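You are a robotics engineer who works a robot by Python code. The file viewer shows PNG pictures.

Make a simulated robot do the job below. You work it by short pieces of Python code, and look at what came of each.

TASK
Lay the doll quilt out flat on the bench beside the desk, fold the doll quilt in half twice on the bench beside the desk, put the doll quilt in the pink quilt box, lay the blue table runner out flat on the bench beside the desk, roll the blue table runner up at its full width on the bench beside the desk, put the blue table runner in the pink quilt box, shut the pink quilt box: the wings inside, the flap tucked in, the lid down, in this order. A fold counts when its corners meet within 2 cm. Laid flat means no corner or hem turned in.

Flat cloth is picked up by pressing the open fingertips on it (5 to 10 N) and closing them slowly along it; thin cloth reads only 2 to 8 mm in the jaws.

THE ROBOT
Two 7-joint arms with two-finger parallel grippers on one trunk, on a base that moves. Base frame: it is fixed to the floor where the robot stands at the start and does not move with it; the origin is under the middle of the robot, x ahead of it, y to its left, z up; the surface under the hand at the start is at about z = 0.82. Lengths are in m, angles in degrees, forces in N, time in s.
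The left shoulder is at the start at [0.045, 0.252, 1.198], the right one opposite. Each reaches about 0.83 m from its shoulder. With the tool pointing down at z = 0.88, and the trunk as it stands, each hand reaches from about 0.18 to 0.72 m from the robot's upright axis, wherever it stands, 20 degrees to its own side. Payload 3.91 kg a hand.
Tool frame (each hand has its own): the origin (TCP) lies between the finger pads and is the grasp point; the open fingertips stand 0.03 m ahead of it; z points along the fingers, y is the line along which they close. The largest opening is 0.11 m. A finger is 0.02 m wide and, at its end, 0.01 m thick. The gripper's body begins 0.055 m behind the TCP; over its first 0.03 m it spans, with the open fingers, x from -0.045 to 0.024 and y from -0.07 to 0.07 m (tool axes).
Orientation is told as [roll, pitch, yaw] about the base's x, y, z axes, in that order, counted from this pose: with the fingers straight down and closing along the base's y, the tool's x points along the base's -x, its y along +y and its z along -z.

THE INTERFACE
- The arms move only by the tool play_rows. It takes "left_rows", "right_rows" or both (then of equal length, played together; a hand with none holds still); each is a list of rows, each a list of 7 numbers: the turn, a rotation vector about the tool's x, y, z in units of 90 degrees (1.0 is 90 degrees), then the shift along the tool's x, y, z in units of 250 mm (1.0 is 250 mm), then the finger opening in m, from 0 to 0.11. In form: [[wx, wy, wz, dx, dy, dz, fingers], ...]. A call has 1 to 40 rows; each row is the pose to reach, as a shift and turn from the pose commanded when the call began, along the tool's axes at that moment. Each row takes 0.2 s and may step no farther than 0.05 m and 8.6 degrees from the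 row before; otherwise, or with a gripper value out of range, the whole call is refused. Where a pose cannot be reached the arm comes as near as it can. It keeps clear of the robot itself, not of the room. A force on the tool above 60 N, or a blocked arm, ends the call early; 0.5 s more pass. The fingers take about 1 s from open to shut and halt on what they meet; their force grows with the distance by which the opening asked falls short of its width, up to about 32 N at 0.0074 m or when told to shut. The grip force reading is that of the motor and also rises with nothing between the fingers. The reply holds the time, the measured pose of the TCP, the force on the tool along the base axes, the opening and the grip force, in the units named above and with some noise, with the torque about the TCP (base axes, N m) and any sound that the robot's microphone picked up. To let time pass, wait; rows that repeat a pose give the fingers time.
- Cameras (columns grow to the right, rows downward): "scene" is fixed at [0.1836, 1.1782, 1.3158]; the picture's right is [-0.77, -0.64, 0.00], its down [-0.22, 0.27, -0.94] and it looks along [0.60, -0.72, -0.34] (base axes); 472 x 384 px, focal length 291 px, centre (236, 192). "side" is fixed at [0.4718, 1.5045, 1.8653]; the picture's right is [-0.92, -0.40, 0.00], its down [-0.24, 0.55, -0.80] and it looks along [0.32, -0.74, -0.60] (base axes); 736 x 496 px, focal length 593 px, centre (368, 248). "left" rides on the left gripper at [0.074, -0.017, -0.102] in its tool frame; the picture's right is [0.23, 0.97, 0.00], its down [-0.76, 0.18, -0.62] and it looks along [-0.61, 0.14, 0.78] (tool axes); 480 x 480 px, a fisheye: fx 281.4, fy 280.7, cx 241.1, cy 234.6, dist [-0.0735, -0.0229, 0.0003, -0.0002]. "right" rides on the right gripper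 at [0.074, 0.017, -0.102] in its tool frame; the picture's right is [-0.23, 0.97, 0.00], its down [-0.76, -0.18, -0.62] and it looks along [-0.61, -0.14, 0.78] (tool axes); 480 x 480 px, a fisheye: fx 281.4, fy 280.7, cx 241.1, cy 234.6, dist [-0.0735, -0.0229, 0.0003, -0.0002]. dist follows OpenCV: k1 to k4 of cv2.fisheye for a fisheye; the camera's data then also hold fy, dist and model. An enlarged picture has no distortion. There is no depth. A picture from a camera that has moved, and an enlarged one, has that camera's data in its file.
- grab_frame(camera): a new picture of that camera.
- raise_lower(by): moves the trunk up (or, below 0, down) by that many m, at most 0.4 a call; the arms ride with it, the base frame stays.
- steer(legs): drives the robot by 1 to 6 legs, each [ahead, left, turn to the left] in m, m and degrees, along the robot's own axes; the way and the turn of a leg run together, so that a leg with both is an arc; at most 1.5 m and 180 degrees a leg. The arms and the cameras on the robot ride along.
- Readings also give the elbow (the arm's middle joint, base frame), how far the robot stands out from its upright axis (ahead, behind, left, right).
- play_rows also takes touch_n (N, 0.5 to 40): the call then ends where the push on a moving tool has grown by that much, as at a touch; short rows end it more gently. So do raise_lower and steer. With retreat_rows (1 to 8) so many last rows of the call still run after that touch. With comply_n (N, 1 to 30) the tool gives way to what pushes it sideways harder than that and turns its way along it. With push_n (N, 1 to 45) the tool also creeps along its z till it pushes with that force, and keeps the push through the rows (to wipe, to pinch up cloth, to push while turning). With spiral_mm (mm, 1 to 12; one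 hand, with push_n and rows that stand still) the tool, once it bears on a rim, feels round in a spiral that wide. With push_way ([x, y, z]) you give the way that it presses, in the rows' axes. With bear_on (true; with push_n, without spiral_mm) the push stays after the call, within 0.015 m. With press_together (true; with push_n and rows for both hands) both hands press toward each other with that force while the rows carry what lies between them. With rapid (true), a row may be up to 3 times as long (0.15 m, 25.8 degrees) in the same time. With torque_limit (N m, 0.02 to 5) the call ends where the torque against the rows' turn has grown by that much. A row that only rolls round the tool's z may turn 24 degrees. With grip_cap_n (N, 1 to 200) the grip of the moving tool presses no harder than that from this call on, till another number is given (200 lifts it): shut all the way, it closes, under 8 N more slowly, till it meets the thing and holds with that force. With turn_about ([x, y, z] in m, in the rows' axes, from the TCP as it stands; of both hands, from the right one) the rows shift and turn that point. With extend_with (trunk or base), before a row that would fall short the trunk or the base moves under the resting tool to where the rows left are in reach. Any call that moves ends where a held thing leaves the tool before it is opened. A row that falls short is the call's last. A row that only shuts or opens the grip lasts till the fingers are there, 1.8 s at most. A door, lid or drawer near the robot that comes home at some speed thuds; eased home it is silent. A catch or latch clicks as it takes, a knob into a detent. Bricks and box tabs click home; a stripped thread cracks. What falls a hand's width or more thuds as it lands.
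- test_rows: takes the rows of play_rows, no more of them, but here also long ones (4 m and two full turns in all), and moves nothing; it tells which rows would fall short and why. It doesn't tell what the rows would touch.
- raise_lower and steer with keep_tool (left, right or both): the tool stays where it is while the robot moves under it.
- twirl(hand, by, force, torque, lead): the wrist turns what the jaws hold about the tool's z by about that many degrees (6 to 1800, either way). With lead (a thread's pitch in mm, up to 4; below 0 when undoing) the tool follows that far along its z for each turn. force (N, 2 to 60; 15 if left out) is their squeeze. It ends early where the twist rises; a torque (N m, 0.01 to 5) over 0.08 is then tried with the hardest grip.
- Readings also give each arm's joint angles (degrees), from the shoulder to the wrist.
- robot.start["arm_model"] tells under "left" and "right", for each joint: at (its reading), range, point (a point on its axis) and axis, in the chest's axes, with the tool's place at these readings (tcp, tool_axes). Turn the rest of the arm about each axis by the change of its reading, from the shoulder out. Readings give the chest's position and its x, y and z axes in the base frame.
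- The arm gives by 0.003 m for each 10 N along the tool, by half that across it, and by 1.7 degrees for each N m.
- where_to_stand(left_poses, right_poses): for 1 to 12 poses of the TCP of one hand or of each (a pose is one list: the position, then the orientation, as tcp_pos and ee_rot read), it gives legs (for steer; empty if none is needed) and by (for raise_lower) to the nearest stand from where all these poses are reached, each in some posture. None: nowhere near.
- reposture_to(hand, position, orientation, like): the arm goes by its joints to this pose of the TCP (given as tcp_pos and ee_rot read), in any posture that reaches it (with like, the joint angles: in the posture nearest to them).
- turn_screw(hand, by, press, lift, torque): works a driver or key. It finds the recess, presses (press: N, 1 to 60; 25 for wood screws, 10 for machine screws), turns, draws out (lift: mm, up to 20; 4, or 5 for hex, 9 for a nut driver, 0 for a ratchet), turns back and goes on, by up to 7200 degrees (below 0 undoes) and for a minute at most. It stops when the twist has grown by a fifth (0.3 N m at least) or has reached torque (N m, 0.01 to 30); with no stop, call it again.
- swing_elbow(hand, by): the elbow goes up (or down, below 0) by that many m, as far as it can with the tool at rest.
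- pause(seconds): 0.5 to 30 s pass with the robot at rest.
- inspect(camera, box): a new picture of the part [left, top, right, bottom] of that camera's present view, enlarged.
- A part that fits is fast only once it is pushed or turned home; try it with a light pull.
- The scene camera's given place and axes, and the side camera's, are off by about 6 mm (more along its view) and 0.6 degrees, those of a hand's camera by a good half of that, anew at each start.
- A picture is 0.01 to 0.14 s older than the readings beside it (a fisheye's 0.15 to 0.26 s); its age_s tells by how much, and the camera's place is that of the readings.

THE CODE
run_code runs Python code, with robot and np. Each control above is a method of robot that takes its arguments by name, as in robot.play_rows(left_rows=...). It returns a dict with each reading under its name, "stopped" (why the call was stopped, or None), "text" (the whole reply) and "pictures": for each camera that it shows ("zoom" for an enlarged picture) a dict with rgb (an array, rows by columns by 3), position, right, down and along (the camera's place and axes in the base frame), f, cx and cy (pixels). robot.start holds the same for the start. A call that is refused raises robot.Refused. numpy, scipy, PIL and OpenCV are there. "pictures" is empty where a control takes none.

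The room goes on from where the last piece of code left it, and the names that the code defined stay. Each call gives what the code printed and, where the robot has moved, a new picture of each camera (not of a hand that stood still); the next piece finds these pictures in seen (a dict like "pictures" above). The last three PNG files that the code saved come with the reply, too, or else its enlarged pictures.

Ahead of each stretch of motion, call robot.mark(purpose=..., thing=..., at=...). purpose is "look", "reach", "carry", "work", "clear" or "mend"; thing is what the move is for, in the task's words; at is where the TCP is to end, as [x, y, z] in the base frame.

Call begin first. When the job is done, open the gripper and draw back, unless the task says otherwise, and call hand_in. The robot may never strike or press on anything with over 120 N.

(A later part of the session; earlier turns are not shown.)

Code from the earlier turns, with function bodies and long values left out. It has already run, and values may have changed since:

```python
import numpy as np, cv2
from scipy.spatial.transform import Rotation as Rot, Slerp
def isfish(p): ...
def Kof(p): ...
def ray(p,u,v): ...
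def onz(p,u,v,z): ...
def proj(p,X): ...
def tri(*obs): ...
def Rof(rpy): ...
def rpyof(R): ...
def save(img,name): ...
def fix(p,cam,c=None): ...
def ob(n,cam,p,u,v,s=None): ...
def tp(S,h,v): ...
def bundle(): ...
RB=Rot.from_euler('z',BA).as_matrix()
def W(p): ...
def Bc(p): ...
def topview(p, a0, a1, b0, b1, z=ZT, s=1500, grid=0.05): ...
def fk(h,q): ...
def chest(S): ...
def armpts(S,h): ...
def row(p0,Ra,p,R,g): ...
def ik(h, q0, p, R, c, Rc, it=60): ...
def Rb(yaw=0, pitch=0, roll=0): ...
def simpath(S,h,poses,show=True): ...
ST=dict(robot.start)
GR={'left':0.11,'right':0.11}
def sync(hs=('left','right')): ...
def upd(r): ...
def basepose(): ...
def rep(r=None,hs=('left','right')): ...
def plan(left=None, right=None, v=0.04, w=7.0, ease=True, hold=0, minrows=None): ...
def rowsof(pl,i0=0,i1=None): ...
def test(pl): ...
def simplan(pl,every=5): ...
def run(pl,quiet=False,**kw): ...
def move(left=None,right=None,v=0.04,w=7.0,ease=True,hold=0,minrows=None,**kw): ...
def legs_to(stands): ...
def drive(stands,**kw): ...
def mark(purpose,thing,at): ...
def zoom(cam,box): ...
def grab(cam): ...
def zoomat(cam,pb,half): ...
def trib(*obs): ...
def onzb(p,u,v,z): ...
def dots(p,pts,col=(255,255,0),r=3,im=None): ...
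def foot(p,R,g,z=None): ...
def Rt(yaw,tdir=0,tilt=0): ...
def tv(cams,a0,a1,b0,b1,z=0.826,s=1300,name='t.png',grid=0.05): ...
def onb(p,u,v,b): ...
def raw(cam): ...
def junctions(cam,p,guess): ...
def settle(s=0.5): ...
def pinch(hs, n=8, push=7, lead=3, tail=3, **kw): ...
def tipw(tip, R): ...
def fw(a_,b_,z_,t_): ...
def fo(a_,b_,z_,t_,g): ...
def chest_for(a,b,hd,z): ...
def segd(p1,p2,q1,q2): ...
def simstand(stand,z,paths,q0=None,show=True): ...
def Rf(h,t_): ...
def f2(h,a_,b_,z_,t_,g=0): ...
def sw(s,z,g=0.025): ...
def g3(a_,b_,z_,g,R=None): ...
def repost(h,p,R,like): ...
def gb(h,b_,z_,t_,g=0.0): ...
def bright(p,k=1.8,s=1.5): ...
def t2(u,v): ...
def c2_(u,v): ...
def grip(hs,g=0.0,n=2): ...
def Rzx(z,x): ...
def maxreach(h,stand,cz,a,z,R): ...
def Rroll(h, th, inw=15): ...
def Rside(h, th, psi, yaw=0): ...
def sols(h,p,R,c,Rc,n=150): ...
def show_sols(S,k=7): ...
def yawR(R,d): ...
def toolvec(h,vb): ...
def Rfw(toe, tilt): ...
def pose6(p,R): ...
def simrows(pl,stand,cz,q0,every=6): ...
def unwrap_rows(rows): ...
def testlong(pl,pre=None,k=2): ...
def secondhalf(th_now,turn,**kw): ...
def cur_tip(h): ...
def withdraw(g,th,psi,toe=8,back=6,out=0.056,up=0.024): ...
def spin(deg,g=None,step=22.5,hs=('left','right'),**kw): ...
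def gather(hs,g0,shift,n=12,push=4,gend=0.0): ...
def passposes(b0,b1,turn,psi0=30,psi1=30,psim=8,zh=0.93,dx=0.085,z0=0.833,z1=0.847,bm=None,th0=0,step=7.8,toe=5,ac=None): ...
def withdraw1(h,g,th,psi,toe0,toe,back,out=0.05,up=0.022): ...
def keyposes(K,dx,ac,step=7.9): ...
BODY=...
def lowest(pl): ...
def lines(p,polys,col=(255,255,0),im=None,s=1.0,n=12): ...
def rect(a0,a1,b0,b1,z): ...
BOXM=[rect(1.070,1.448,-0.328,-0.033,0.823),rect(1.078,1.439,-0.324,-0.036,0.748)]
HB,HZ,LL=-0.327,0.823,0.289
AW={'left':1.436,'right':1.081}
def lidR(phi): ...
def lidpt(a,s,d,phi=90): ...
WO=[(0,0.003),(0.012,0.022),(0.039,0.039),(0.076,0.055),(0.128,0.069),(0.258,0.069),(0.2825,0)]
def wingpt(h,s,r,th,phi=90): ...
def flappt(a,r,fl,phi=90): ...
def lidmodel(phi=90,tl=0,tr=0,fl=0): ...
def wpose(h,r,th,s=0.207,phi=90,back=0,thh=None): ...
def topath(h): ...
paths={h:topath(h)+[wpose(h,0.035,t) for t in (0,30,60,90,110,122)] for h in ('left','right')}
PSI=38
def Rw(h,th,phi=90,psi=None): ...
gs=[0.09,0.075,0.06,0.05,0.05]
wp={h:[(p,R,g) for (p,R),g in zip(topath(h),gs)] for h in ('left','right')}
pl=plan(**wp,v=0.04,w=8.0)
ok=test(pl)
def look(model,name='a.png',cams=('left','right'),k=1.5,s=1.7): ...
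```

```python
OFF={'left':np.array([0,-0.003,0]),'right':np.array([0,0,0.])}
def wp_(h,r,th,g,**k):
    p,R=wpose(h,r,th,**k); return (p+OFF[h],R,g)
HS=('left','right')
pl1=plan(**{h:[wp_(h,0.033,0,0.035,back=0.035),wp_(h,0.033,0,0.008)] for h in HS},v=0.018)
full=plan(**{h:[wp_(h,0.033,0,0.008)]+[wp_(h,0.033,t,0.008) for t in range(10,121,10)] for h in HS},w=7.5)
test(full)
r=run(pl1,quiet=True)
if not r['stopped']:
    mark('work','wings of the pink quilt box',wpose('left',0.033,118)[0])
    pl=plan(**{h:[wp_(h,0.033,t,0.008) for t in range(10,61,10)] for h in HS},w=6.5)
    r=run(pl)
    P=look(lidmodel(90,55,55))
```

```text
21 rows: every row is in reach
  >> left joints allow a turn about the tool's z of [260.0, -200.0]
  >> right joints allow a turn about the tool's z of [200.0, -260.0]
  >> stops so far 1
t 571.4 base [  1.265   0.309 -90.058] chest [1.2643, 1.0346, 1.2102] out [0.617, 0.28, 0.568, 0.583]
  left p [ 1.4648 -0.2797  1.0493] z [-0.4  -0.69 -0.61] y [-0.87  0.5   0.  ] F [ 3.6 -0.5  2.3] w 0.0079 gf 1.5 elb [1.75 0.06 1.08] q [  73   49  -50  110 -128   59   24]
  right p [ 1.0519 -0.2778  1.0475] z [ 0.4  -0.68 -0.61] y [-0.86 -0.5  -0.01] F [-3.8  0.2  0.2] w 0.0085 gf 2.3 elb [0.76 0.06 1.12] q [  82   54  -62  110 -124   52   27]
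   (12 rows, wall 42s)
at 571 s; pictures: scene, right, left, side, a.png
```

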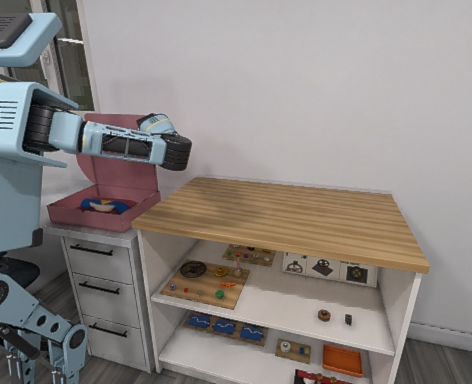

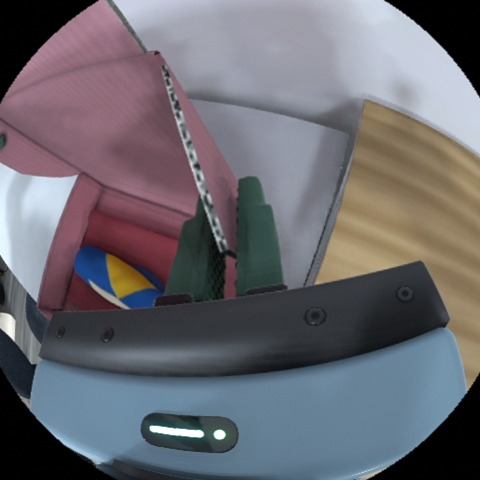

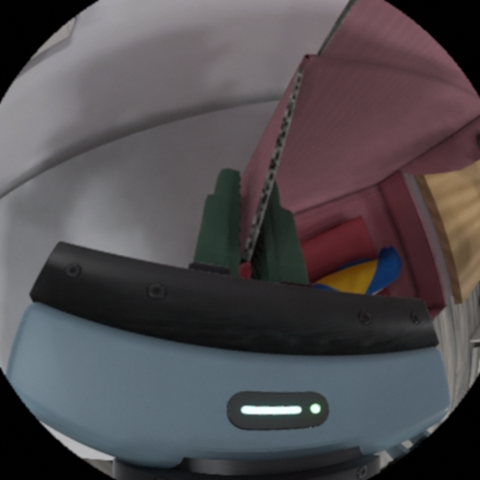

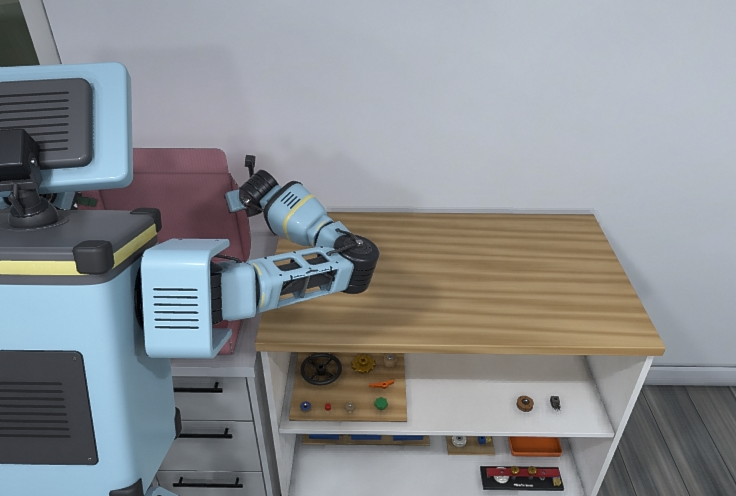

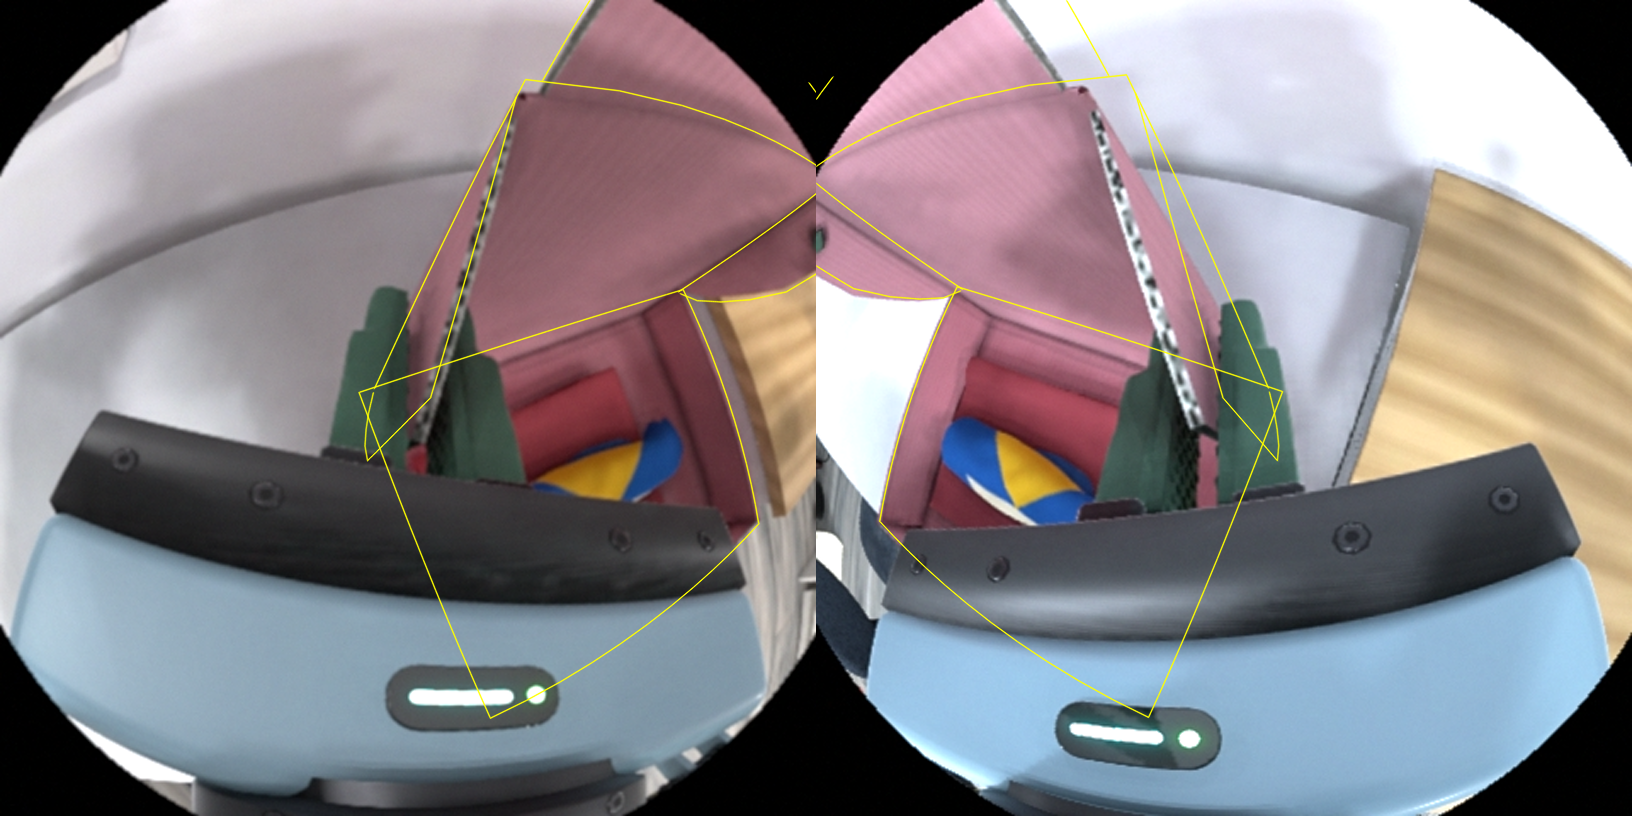

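```python
pl=plan(**{h:[wp_(h,0.033,t,0.0075) for t in (70,80,90,100,110,116,122)] for h in HS},w=6.5,hold=2)
if test(pl):
    r=run(pl)
    print(ST['left_torque'] if 'left_torque' in ST else [k for k in ST if 'left' in k])
    P=look(lidmodel(90,115,115))
```

```text
14 rows: every row is in reach
STOPPED: stopped in row 4 (right hand): the held thing left the tool; the commanded pose is now the measured one
  >> left joints allow a turn about the tool's z of [270.0, -180.0]
  >> right joints allow a turn about the tool's z of [180.0, -270.0]
  >> stops so far 1
  >> stopped in row 4 (right hand) the held thing left the tool; the commanded pose is now the measured one
t 572.6 base [  1.265   0.309 -90.058] chest [1.2644, 1.0346, 1.21] out [0.614, 0.28, 0.552, 0.571]
  left p [ 1.4576 -0.2761  1.0495] z [-0.27 -0.75 -0.61] y [-0.94  0.34 -0.  ] F [ 2.3 -1.1 -0.3] w 0.0078 gf 1.0 elb [1.73 0.05 1.07] q [  72   46  -50  114 -140   67   38]
  right p [ 1.0604 -0.2727  1.0484] z [ 0.28 -0.74 -0.62] y [-0.94 -0.35 -0.01] F [-2.8  0.   0. ] w 0.0081 gf 1.4 elb [0.77 0.05 1.11] q [  81   51  -62  114 -136   60   43]
   (14 rows, wall 19s)
['left_tcp_pos', 'left_ee_rot', 'left_force', 'left_moment', 'left_gripper_width', 'left_finger_force', 'left_joint angles', 'left_elbow', 'trunk travel left (down, up)', "left joints allow a turn about the tool's z of", 'left_mean force', 'stopped in row 4 (left hand)', 'left hand out of reach, approached as far as the arm can', 'stopped in row 6 (left hand)']
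at 573 s; pictures: scene, right, left, side, a.png
```

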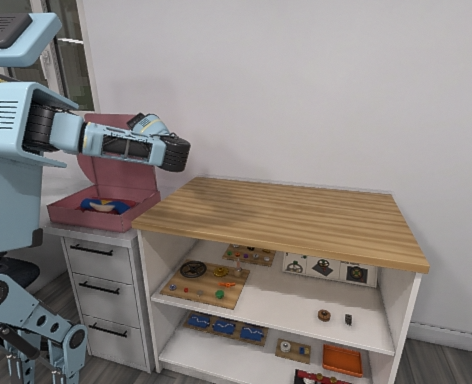

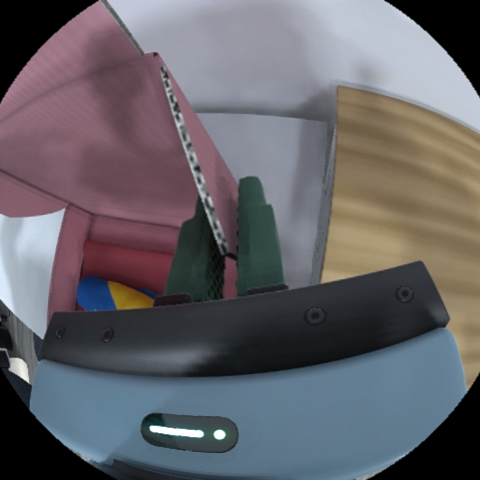

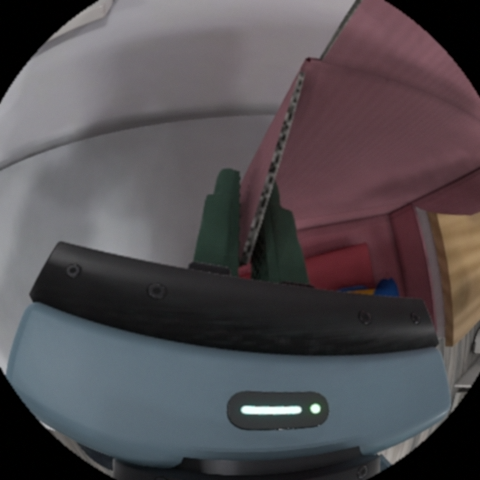

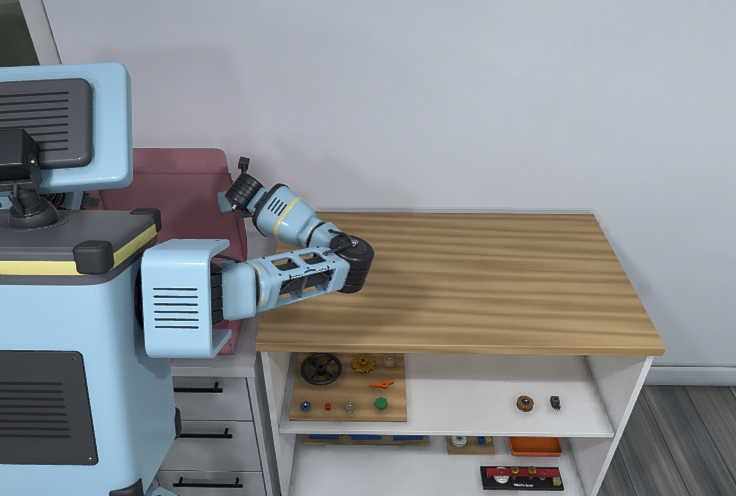

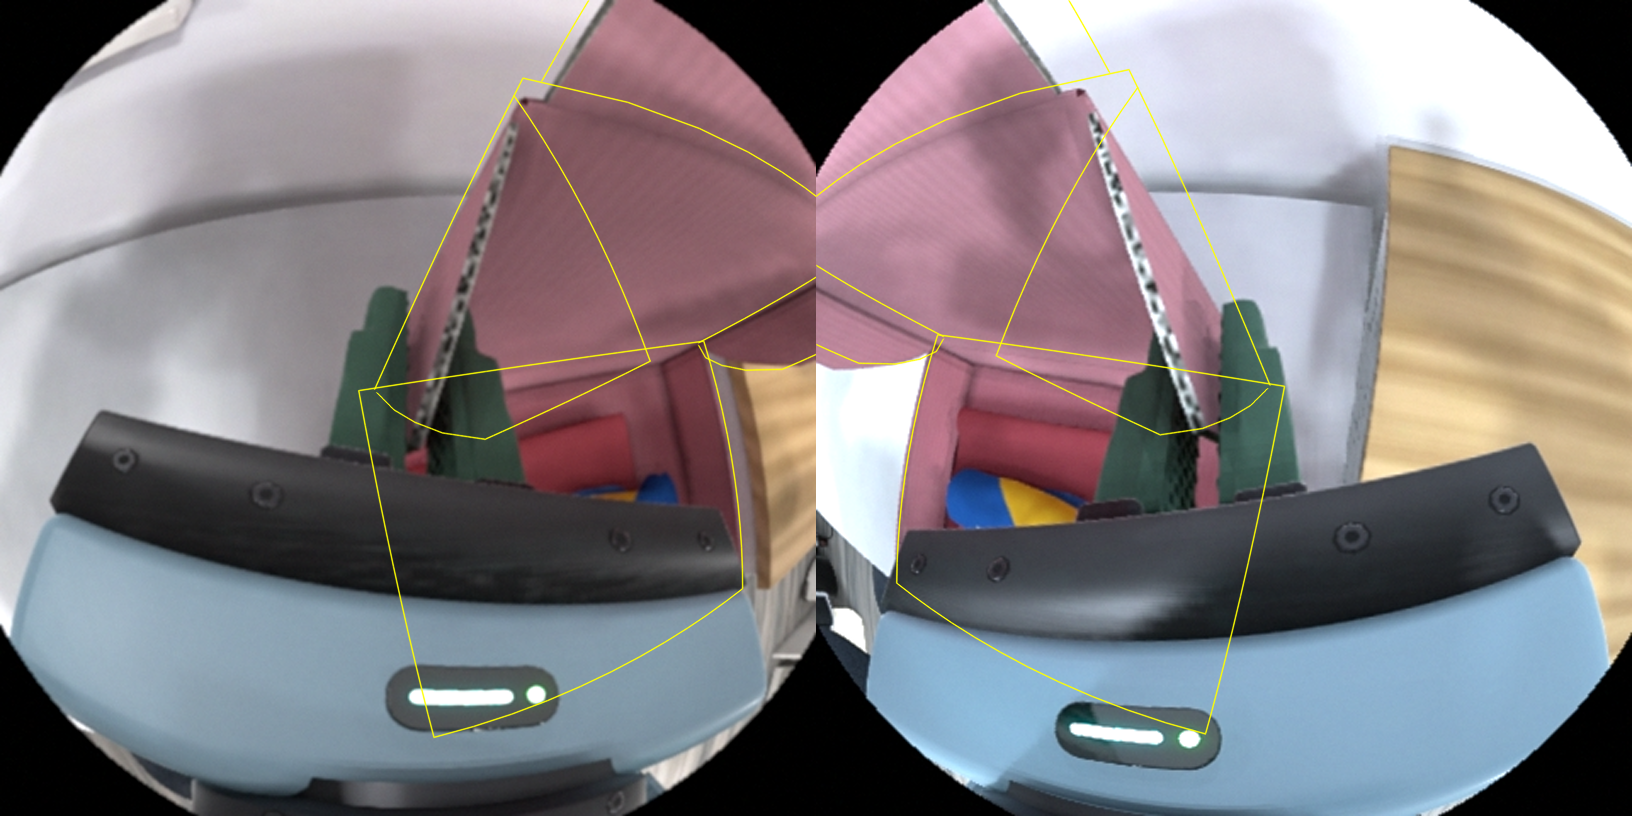

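```python
zc=zoom('scene',[35,130,180,235]); save(lines(zc,BOXM[:1],im=bright(zc,1.3,2),s=2),'b.png')
def wq(h,th,g,tang=0,r=0.033,**k):
    sg=1 if h=='left' else -1; t=np.radians(th); p,R,_=wp_(h,r,th,g,**k)
    return (p+tang*np.array([-sg*np.sin(t),np.cos(t),0]),R,g)
TG={'left':0.008,'right':0.011}
GR['left']=GR['right']=0.0075
pl=plan(**{h:[wq(h,76,0.016,TG[h]*0.8)]+[wq(h,t,0.016,TG[h]) for t in (88,100,110,116,121)] for h in HS},w=6.5,hold=2,minrows=[2,1,1,1,1,1])
if test(pl):
    r=run(pl)
    P=look(lidmodel(90,120,120))
```

```text
14 rows: every row is in reach
  >> left joints allow a turn about the tool's z of [300.0, -80.0]
  >> right joints allow a turn about the tool's z of [80.0, -300.0]
  >> stops so far 1
t 575.7 base [  1.265   0.309 -90.058] chest [1.2644, 1.0347, 1.2102] out [0.626, 0.28, 0.41, 0.419]
  left p [ 1.4018 -0.2853  1.0482] z [ 0.4  -0.67 -0.62] y [-0.86 -0.51 -0.  ] F [7.9 0.5 0.2] w 0.0161 gf 2.5 elb [ 1.6  -0.04  1.11] q [  90   21  -73   98 -160  109   89]
  right p [ 1.1179 -0.2848  1.0469] z [-0.41 -0.67 -0.62] y [-0.85  0.52  0.  ] F [-5.5  0.7 -0.6] w 0.0167 gf 2.8 elb [ 0.91 -0.05  1.14] q [  96   23  -81   99 -153  106   95]
   (14 rows, wall 49s)
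at 576 s; pictures: scene, right, left, side, b.png, a.png
```

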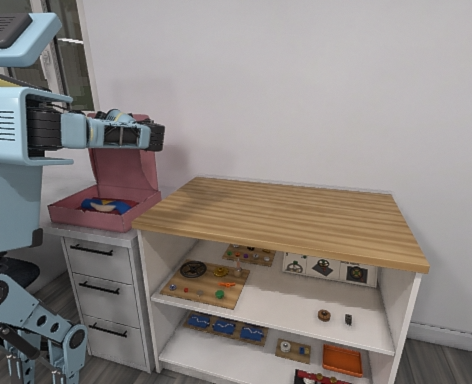

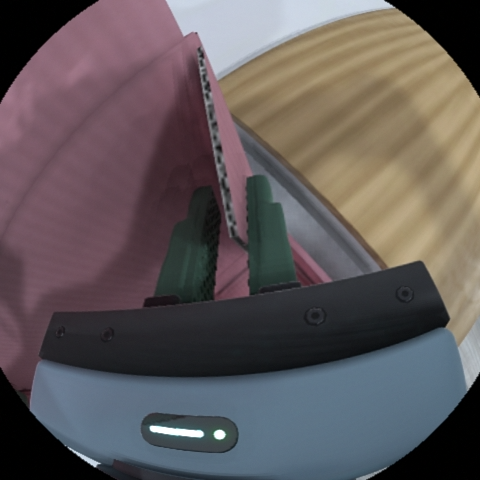

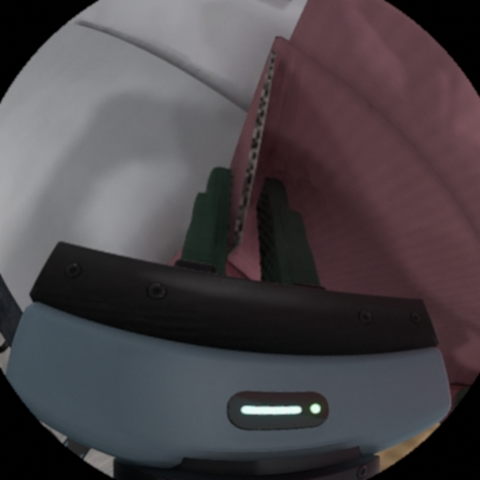

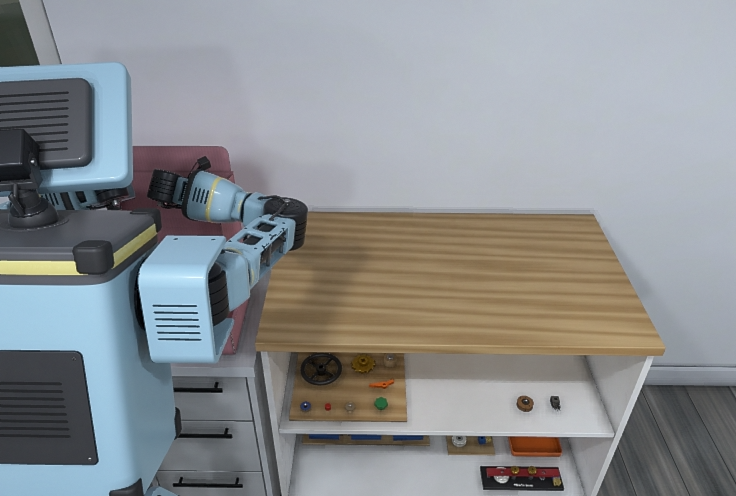

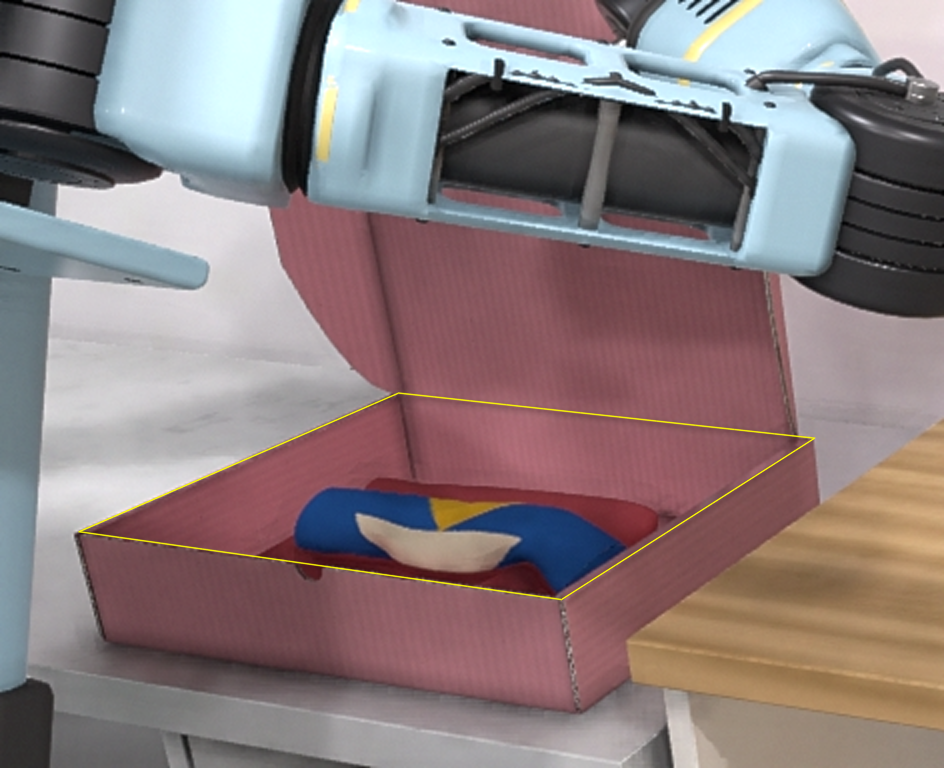

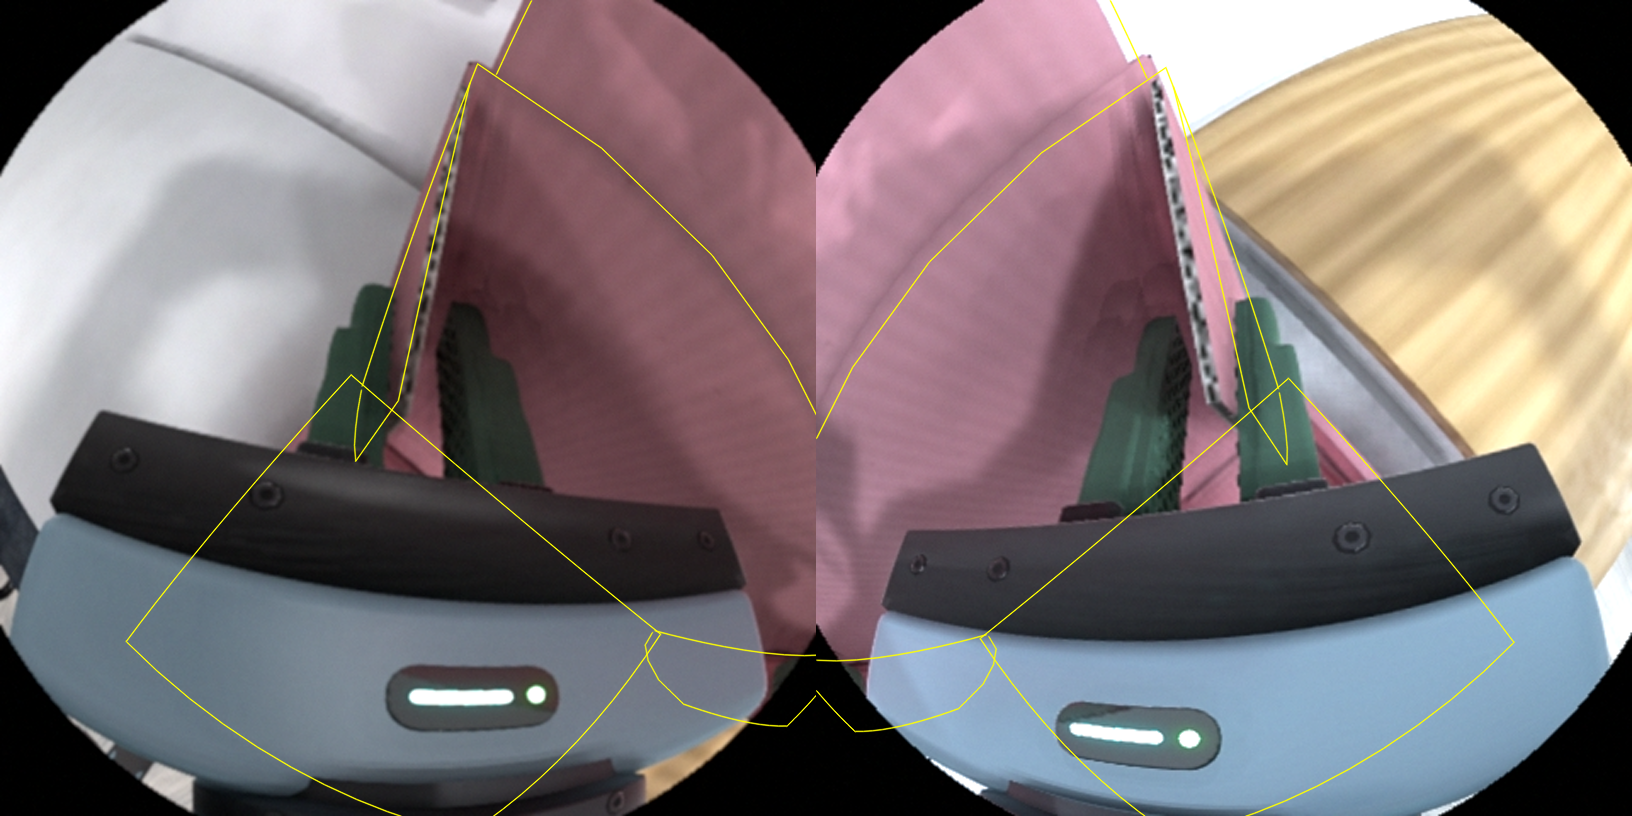

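```python
mark('clear','wings of the pink quilt box',wq('left',97,0.04)[0])
pl=plan(**{h:[wq(h,110,0.026,TG[h]*0.6),wq(h,97,0.04,TG[h]*0.2)] for h in HS},w=6.5)
if test(pl):
    r=run(pl)
    P=look(lidmodel(90,95,95))
```

```text
6 rows: every row is in reach
  >> left joints allow a turn about the tool's z of [290.0, -110.0]
  >> right joints allow a turn about the tool's z of [110.0, -290.0]
  >> stops so far 1
t 577.5 base [  1.265   0.309 -90.058] chest [1.2643, 1.0348, 1.2105] out [0.612, 0.28, 0.499, 0.504]
  left p [ 1.427  -0.2723  1.0494] z [ 0.09 -0.78 -0.61] y [-0.99 -0.12 -0.  ] F [ 0.8 -0.8 -0.3] w 0.0405 gf 1.1 elb [ 1.69 -0.01  1.14] q [  96   38  -81  113 -150   86   81]
  right p [ 1.0895 -0.2707  1.0464] z [-0.1  -0.78 -0.61] y [-0.99  0.12 -0.  ] F [-0.6 -0.4  0.3] w 0.0403 gf 0.1 elb [ 0.82 -0.01  1.17] q [ 103   40  -90  114 -148   82   86]
   (6 rows, wall 18s)
at 577 s; pictures: scene, right, left, side, a.png
```

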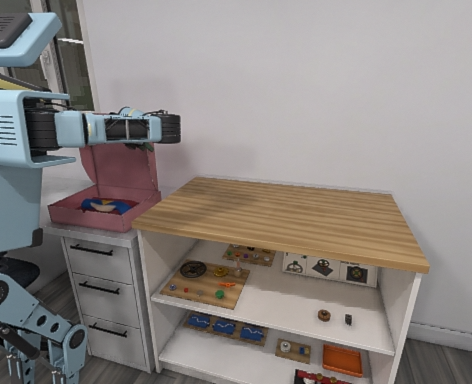

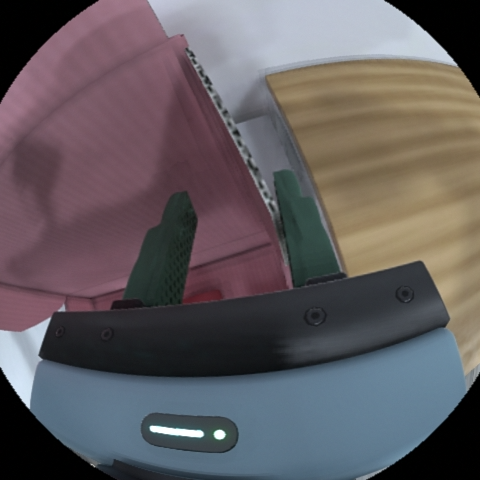

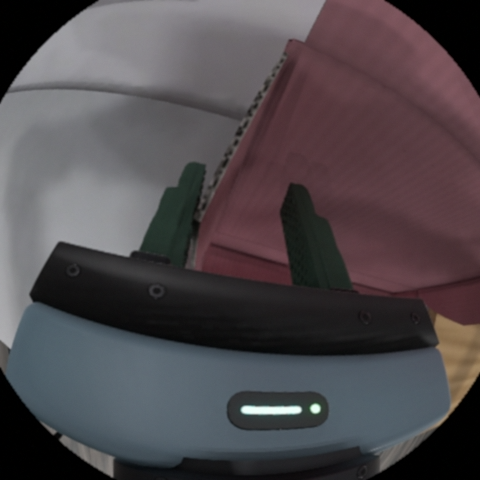

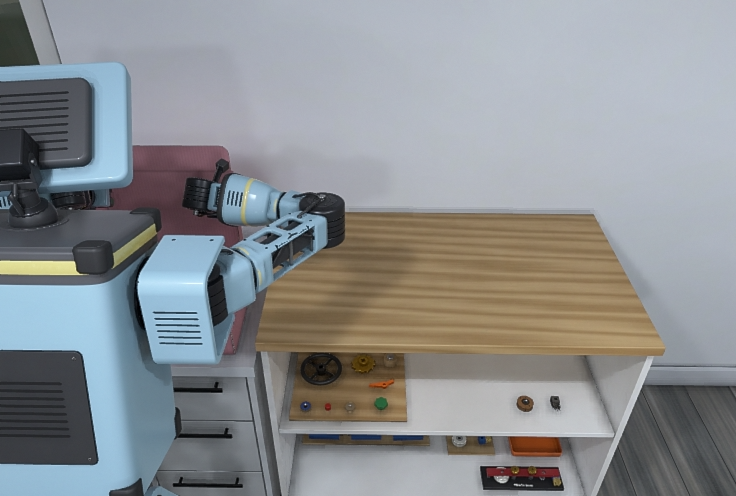

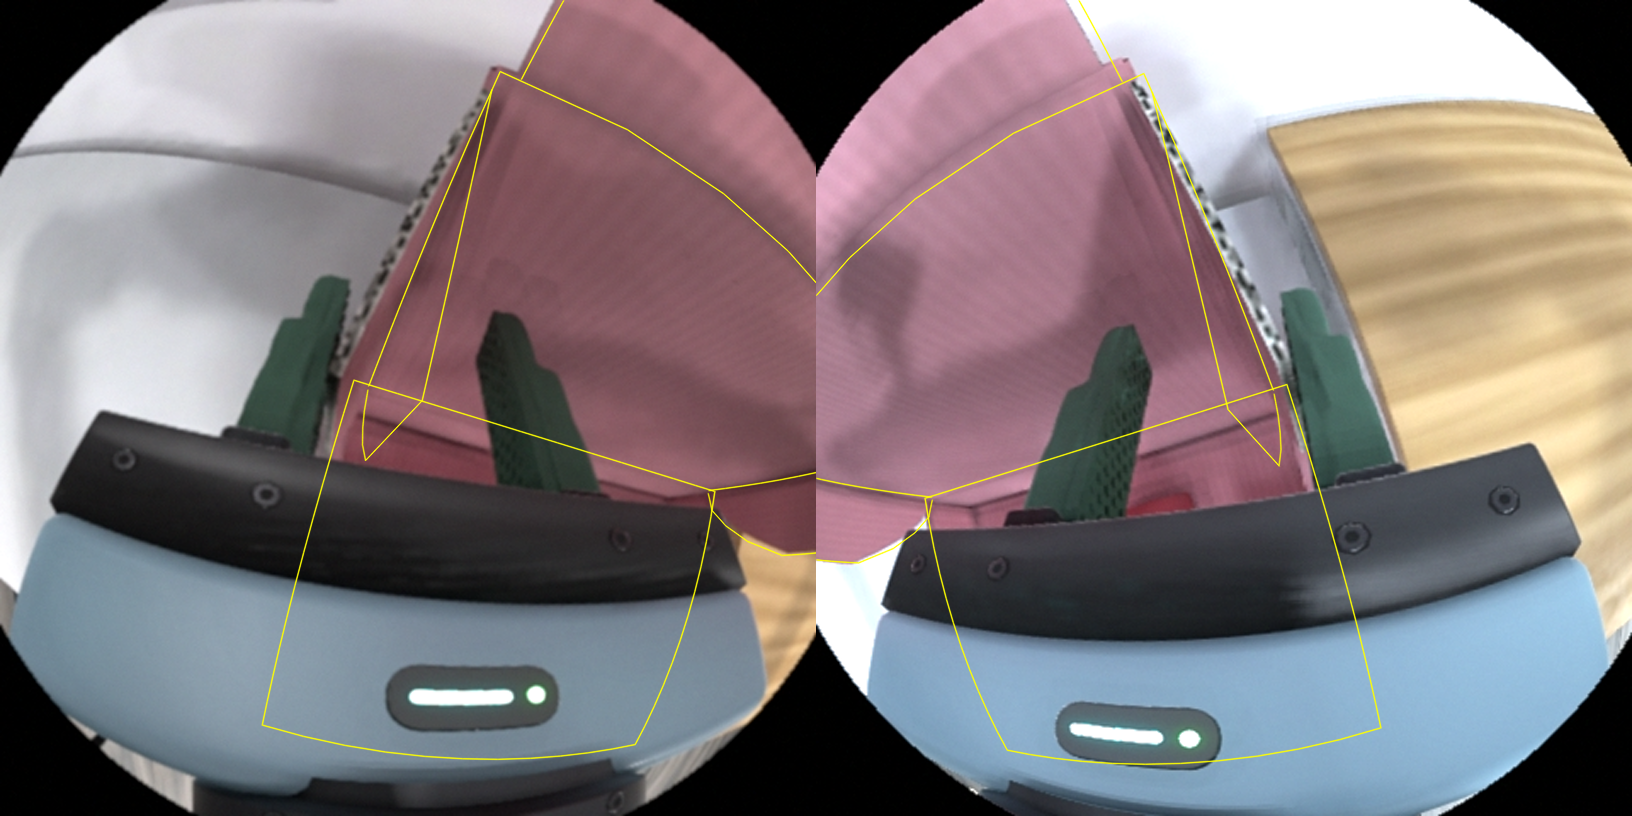

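```python
SG={'left':1,'right':-1}
WA={'left':1.4395,'right':1.084}   # outer faces of the wings at 90 degrees, in each hand's own frame
RP={h:Rside(h,0,25,10) for h in HS}
def support(R,v,hx=0.009,hy=0.009):
    M=RB.T@R; v=np.array(v,float)
    return M[:,0]*hx*np.sign(M[:,0]@v)+M[:,1]*hy*np.sign(M[:,1]@v)
def press(h,phi,inw,s=0.24,d=0.035,R=None):
    R=RP[h] if R is None else R
    c=lidpt(WA[h]-SG[h]*inw,s,d,phi)
    return tipw(c-support(R,(-SG[h],0,0)),R),R
def tp(h,da,d,z,yaw,psi):
    R=Rside(h,0,psi,yaw); return tipw((AW[h]+SG[h]*da,HB+d,z),R),R
for h in HS: print(h,cur_tip(h).round(3),support(RP[h],(-SG[h],0,0)).round(4),(RB.T@RP[h])[:,2].round(2))
def pathA(h):
    return [tp(h,0.010,0.057,1.046,90,38)+(0.042,),tp(h,0.017,0.082,1.06,80,36)+(0.036,),tp(h,0.046,0.088,1.062,58,33)+(0.02,),tp(h,0.06,0.058,1.06,30,29)+(0.004,),press(h,90,-0.032)+(0.002,),press(h,90,0.0055)+(0.002,)]
paths={h:[x[:2] for x in pathA(h)]+[press(h,f,0.0055) for f in (75,60,45,30,16)]+[press(h,16,-0.04)] for h in HS}
res=simstand(basepose(),1.21,paths)
plA=plan(**{h:pathA(h) for h in HS},v=[0.025,0.025,0.03,0.03,0.025,0.012],w=7.5)
test(plA)
plB=plan(**{h:pathA(h)+[press(h,f,0.0055)+(0.002,) for f in (80,70,60,50,40,30,22,16)] for h in HS},v=0.04,w=8)
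test(plB); print(lowest(plB))
```

```text
left [ 1.43  -0.297  1.03 ] [-0.0053  0.0082  0.0082] [-0.89 -0.16 -0.42]
right [ 1.087 -0.295  1.03 ] [0.0053 0.0082 0.0082] [ 0.89 -0.16 -0.42]
  left [ 1.446 -0.246  1.064] q [  97   45  -80  120 -147   81   76] err 0.000 0.0 elb [1.73 0.02 1.16] wr [ 1.45 -0.1   1.18]
  left [ 1.457 -0.221  1.078] q [  97   54  -79  127 -144   72   69] err 0.000 0.0 elb [1.77 0.05 1.16] wr [ 1.48 -0.07  1.19]
  left [ 1.495 -0.218  1.078] q [  98   68  -81  123 -125   40   37] err 0.000 0.0 elb [1.81 0.12 1.18] wr [ 1.58 -0.08  1.18]
  left [ 1.519 -0.256  1.075] q [ 93  64 -76  98 -58  40 -46] err 0.000 0.0 elb [1.8  0.1  1.16] wr [ 1.66 -0.17  1.17]
  left [ 1.504 -0.295  1.068] q [ 91  48 -69  70 -43  65 -74] err 0.000 0.0 elb [1.75 0.03 1.14] wr [ 1.67 -0.27  1.15]
  left [ 1.466 -0.295  1.068] q [ 91  46 -70  73 -45  61 -70] err 0.000 0.0 elb [1.74 0.03 1.14] wr [ 1.64 -0.27  1.15]
  left [ 1.466 -0.235  1.05 ] q [ 86  56 -70  91 -45  53 -68] err 0.000 0.0 elb [1.78 0.07 1.13] wr [ 1.64 -0.2   1.13]
  left [ 1.466 -0.18   1.018] q [ 80  63 -71 103 -45  45 -70] err 0.000 0.0 elb [1.8  0.11 1.13] wr [ 1.64 -0.15  1.1 ]
  left [ 1.466 -0.136  0.972] q [ 72  67 -72 109 -45  39 -76] err 0.000 0.0 elb [1.81 0.14 1.12] wr [ 1.64 -0.11  1.05]
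  left [ 1.466 -0.105  0.917] q [ 64  68 -73 110 -43  35 -85] err 0.000 0.0 elb [1.81 0.15 1.1 ] wr [ 1.64 -0.08  1.  ]
  left [ 1.466 -0.09   0.86 ] q [ 56  65 -73 105 -40  33 -95] err 0.000 0.0 elb [1.81 0.16 1.08] wr [ 1.64 -0.06  0.94]
  left [ 1.512 -0.09   0.86 ] q [  53   68  -69  102  -35   40 -102] err 0.000 0.0 elb [1.82 0.17 1.09] wr [ 1.68 -0.06  0.94]
  right [ 1.071 -0.246  1.064] q [ 104   48  -89  121 -144   76   79] err 0.000 0.0 elb [0.79 0.02 1.18] wr [ 1.07 -0.1   1.18]
  right [ 1.06  -0.221  1.078] q [ 105   56  -88  127 -143   67   72] err 0.000 0.0 elb [0.75 0.06 1.19] wr [ 1.03 -0.07  1.19]
  right [ 1.022 -0.218  1.078] q [ 107   70  -92  123 -123   36   37] err 0.000 0.0 elb [0.71 0.13 1.2 ] wr [ 0.94 -0.08  1.18]
  right [ 0.998 -0.256  1.075] q [ 99  66 -84  97 -51  39 -51] err 0.000 0.0 elb [0.72 0.11 1.18] wr [ 0.85 -0.17  1.17]
  right [ 1.02  -0.295  1.068] q [ 95  49 -76  69 -37  64 -77] err 0.000 0.0 elb [0.78 0.03 1.15] wr [ 0.85 -0.27  1.15]
  right [ 1.057 -0.295  1.068] q [ 95  47 -77  73 -39  59 -74] err 0.000 0.0 elb [0.79 0.03 1.15] wr [ 0.89 -0.27  1.15]
  right [ 1.057 -0.235  1.05 ] q [ 92  57 -78  90 -40  51 -72] err 0.000 0.0 elb [0.75 0.07 1.15] wr [ 0.89 -0.2   1.13]
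  right [ 1.057 -0.18   1.018] q [ 86  64 -79 102 -40  44 -74] err 0.000 0.0 elb [0.73 0.11 1.14] wr [ 0.89 -0.15  1.1 ]
  right [ 1.057 -0.136  0.972] q [ 79  68 -81 109 -39  38 -80] err 0.000 0.0 elb [0.71 0.14 1.13] wr [ 0.89 -0.11  1.05]
  right [ 1.057 -0.105  0.917] q [ 71  69 -81 109 -37  34 -90] err 0.000 0.0 elb [0.71 0.15 1.12] wr [ 0.89 -0.08  1.  ]
  right [ 1.057 -0.09   0.86 ] q [  62   66  -80  105  -34   33 -100] err 0.000 0.0 elb [0.72 0.15 1.09] wr [ 0.89 -0.06  0.94]
  right [ 1.012 -0.09   0.86 ] q [  60   70  -78  101  -29   39 -106] err 0.000 0.0 elb [0.71 0.17 1.1 ] wr [ 0.84 -0.06  0.94]
  arm gaps [np.float64(0.375), np.float64(0.397), np.float64(0.474), np.float64(0.504), np.float64(0.484), np.float64(0.409), np.float64(0.409), np.float64(0.409), np.float64(0.409), np.float64(0.409), np.float64(0.409), np.float64(0.5)]
18 rows: every row is in reach
22 rows: every row is in reach
{'left': np.float64(0.8425), 'right': np.float64(0.8425)}
at 577 s; pictures: scene, side
```

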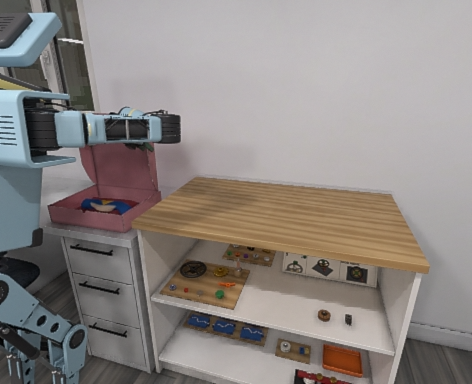

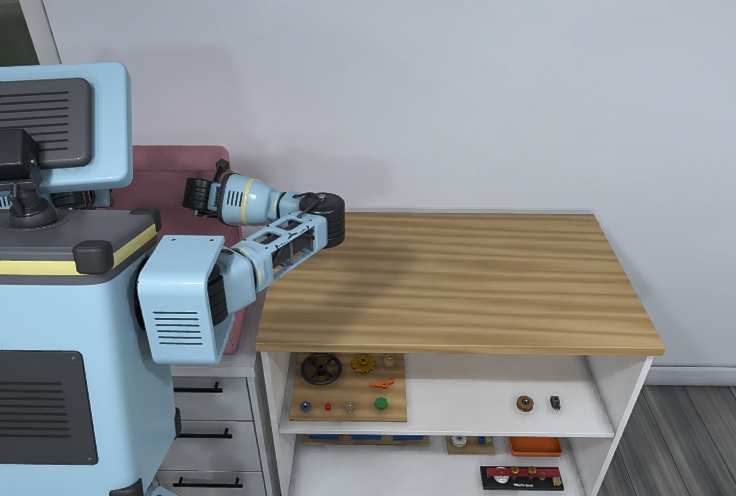

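```python
mark('reach','wings of the pink quilt box',press('left',90,0.0055)[0])
r=run(plA)
P=look(lidmodel(90,99,99))
```

```text
>> left joints allow a turn about the tool's z of [110.0, -280.0]
  >> right joints allow a turn about the tool's z of [280.0, -110.0]
  >> stops so far 1
t 581.5 base [  1.265   0.309 -90.058] chest [1.2645, 1.0349, 1.2105] out [0.65, 0.28, 0.55, 0.549]
  left p [ 1.4682 -0.295   1.0672] z [-0.89 -0.15 -0.43] y [-0.17  0.99  0.  ] F [ 5.7 -0.2  0.2] w 0.0001 gf 23.0 elb [1.74 0.02 1.14] q [ 92  48 -72  75 -44  60 -71]
  right p [ 1.0555 -0.2964  1.067 ] z [ 0.89 -0.16 -0.42] y [-0.18 -0.98 -0.  ] F [-4.1  0.2  0.5] w 0.0 gf 22.7 elb [0.78 0.02 1.15] q [ 95  48 -78  74 -39  58 -74]
   (18 rows, wall 34s)
at 582 s; pictures: scene, right, left, side, a.png
```

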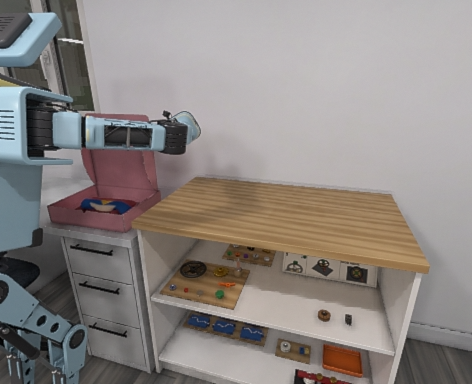

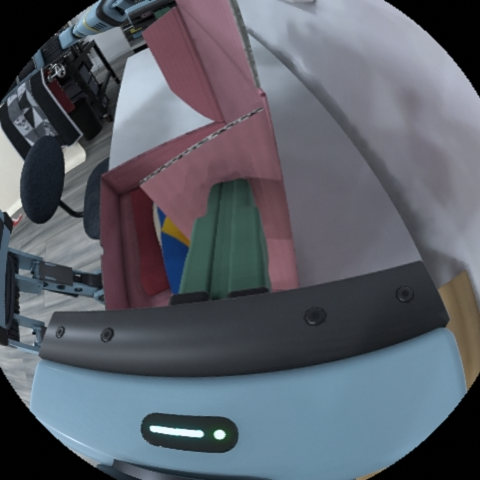

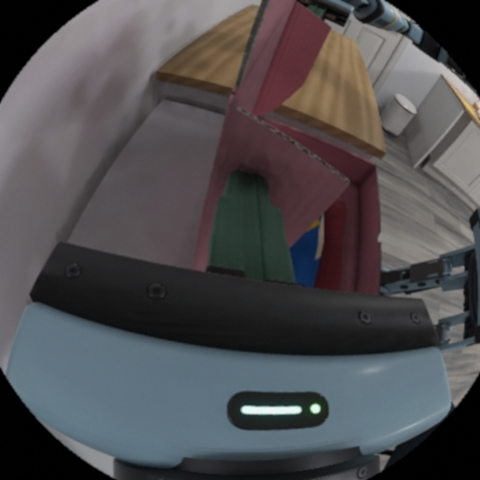

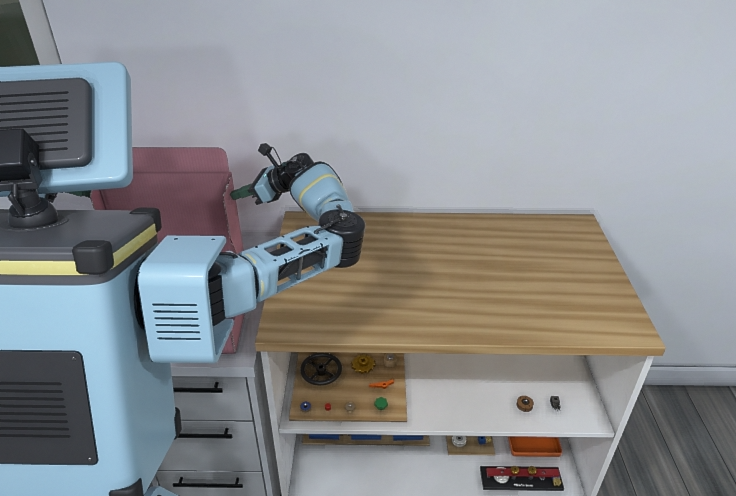

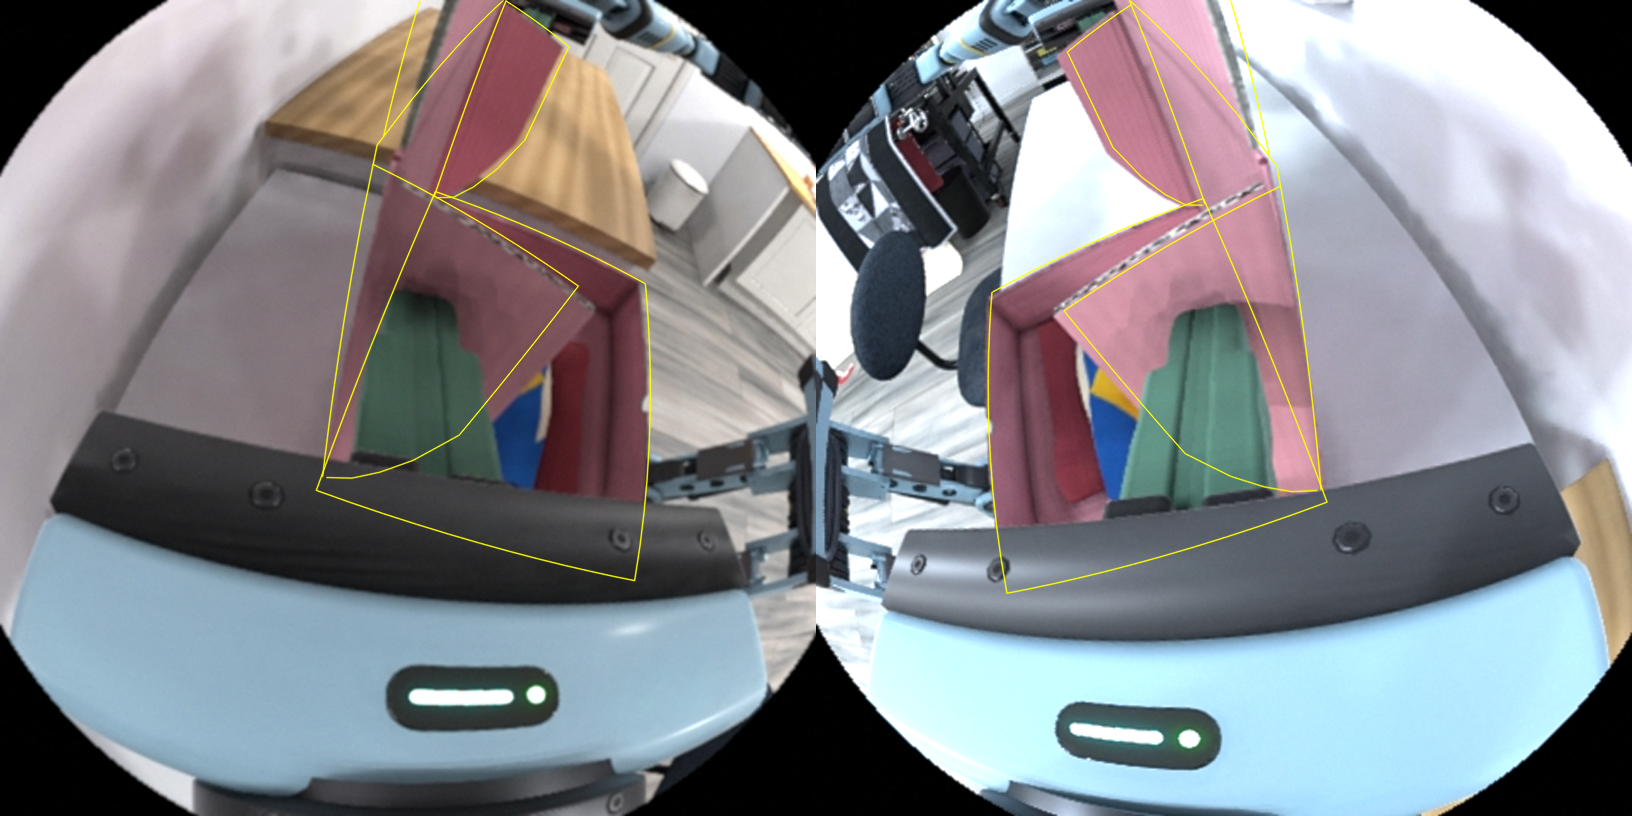

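```python
k=1.7
for h,root,tip,cor in (('left',(399,183),(593,308),(394,158)),('right',(1263-816,184),(1055-816,312),(1265-816,158))):
    A=onzb(P[h],root[0]/k,root[1]/k,1.1055); B=onzb(P[h],tip[0]/k,tip[1]/k,1.080); C=onzb(P[h],cor[0]/k,cor[1]/k,1.112)
    d=B-A; print(h,A,B,C,'len',np.hypot(*d[:2]).round(4),'angle',np.degrees(np.arctan2(d[1],SG[h]*d[0])).round(1))
print('L tip',trib((P['left'],593/k,308/k),(P['right'],(1060-816)/k,51/k)))
print('R tip',trib((P['left'],568/k,47/k),(P['right'],(1055-816)/k,312/k)))
zc=zoom('scene',[35,130,180,235]); save(lines(zc,BOXM[:1]+lidmodel(88.5,97,97),im=bright(zc,1.3,2),s=2),'b.png')
zs=zoom('side',[170,140,270,240]); save(lines(zs,lidmodel(88.5,97,97),im=bright(zs,1.3,1.5),s=1.5),'c.png')
```

```text
left [ 1.4408 -0.3183  1.1055] [ 1.4309 -0.2524  1.08  ] [ 1.4399 -0.3212  1.112 ] len 0.0666 angle 98.5
right [ 1.0834 -0.3235  1.1055] [ 1.0935 -0.2555  1.08  ] [ 1.0852 -0.3258  1.112 ] len 0.0687 angle 98.4
L tip (array([ 1.4333, -0.2532,  1.0825]), array([0.4, 0.4]))
R tip (array([ 1.0925, -0.2572,  1.0803]), array([1.4, 1.4]))
at 582 s; pictures: b.png, c.png
```

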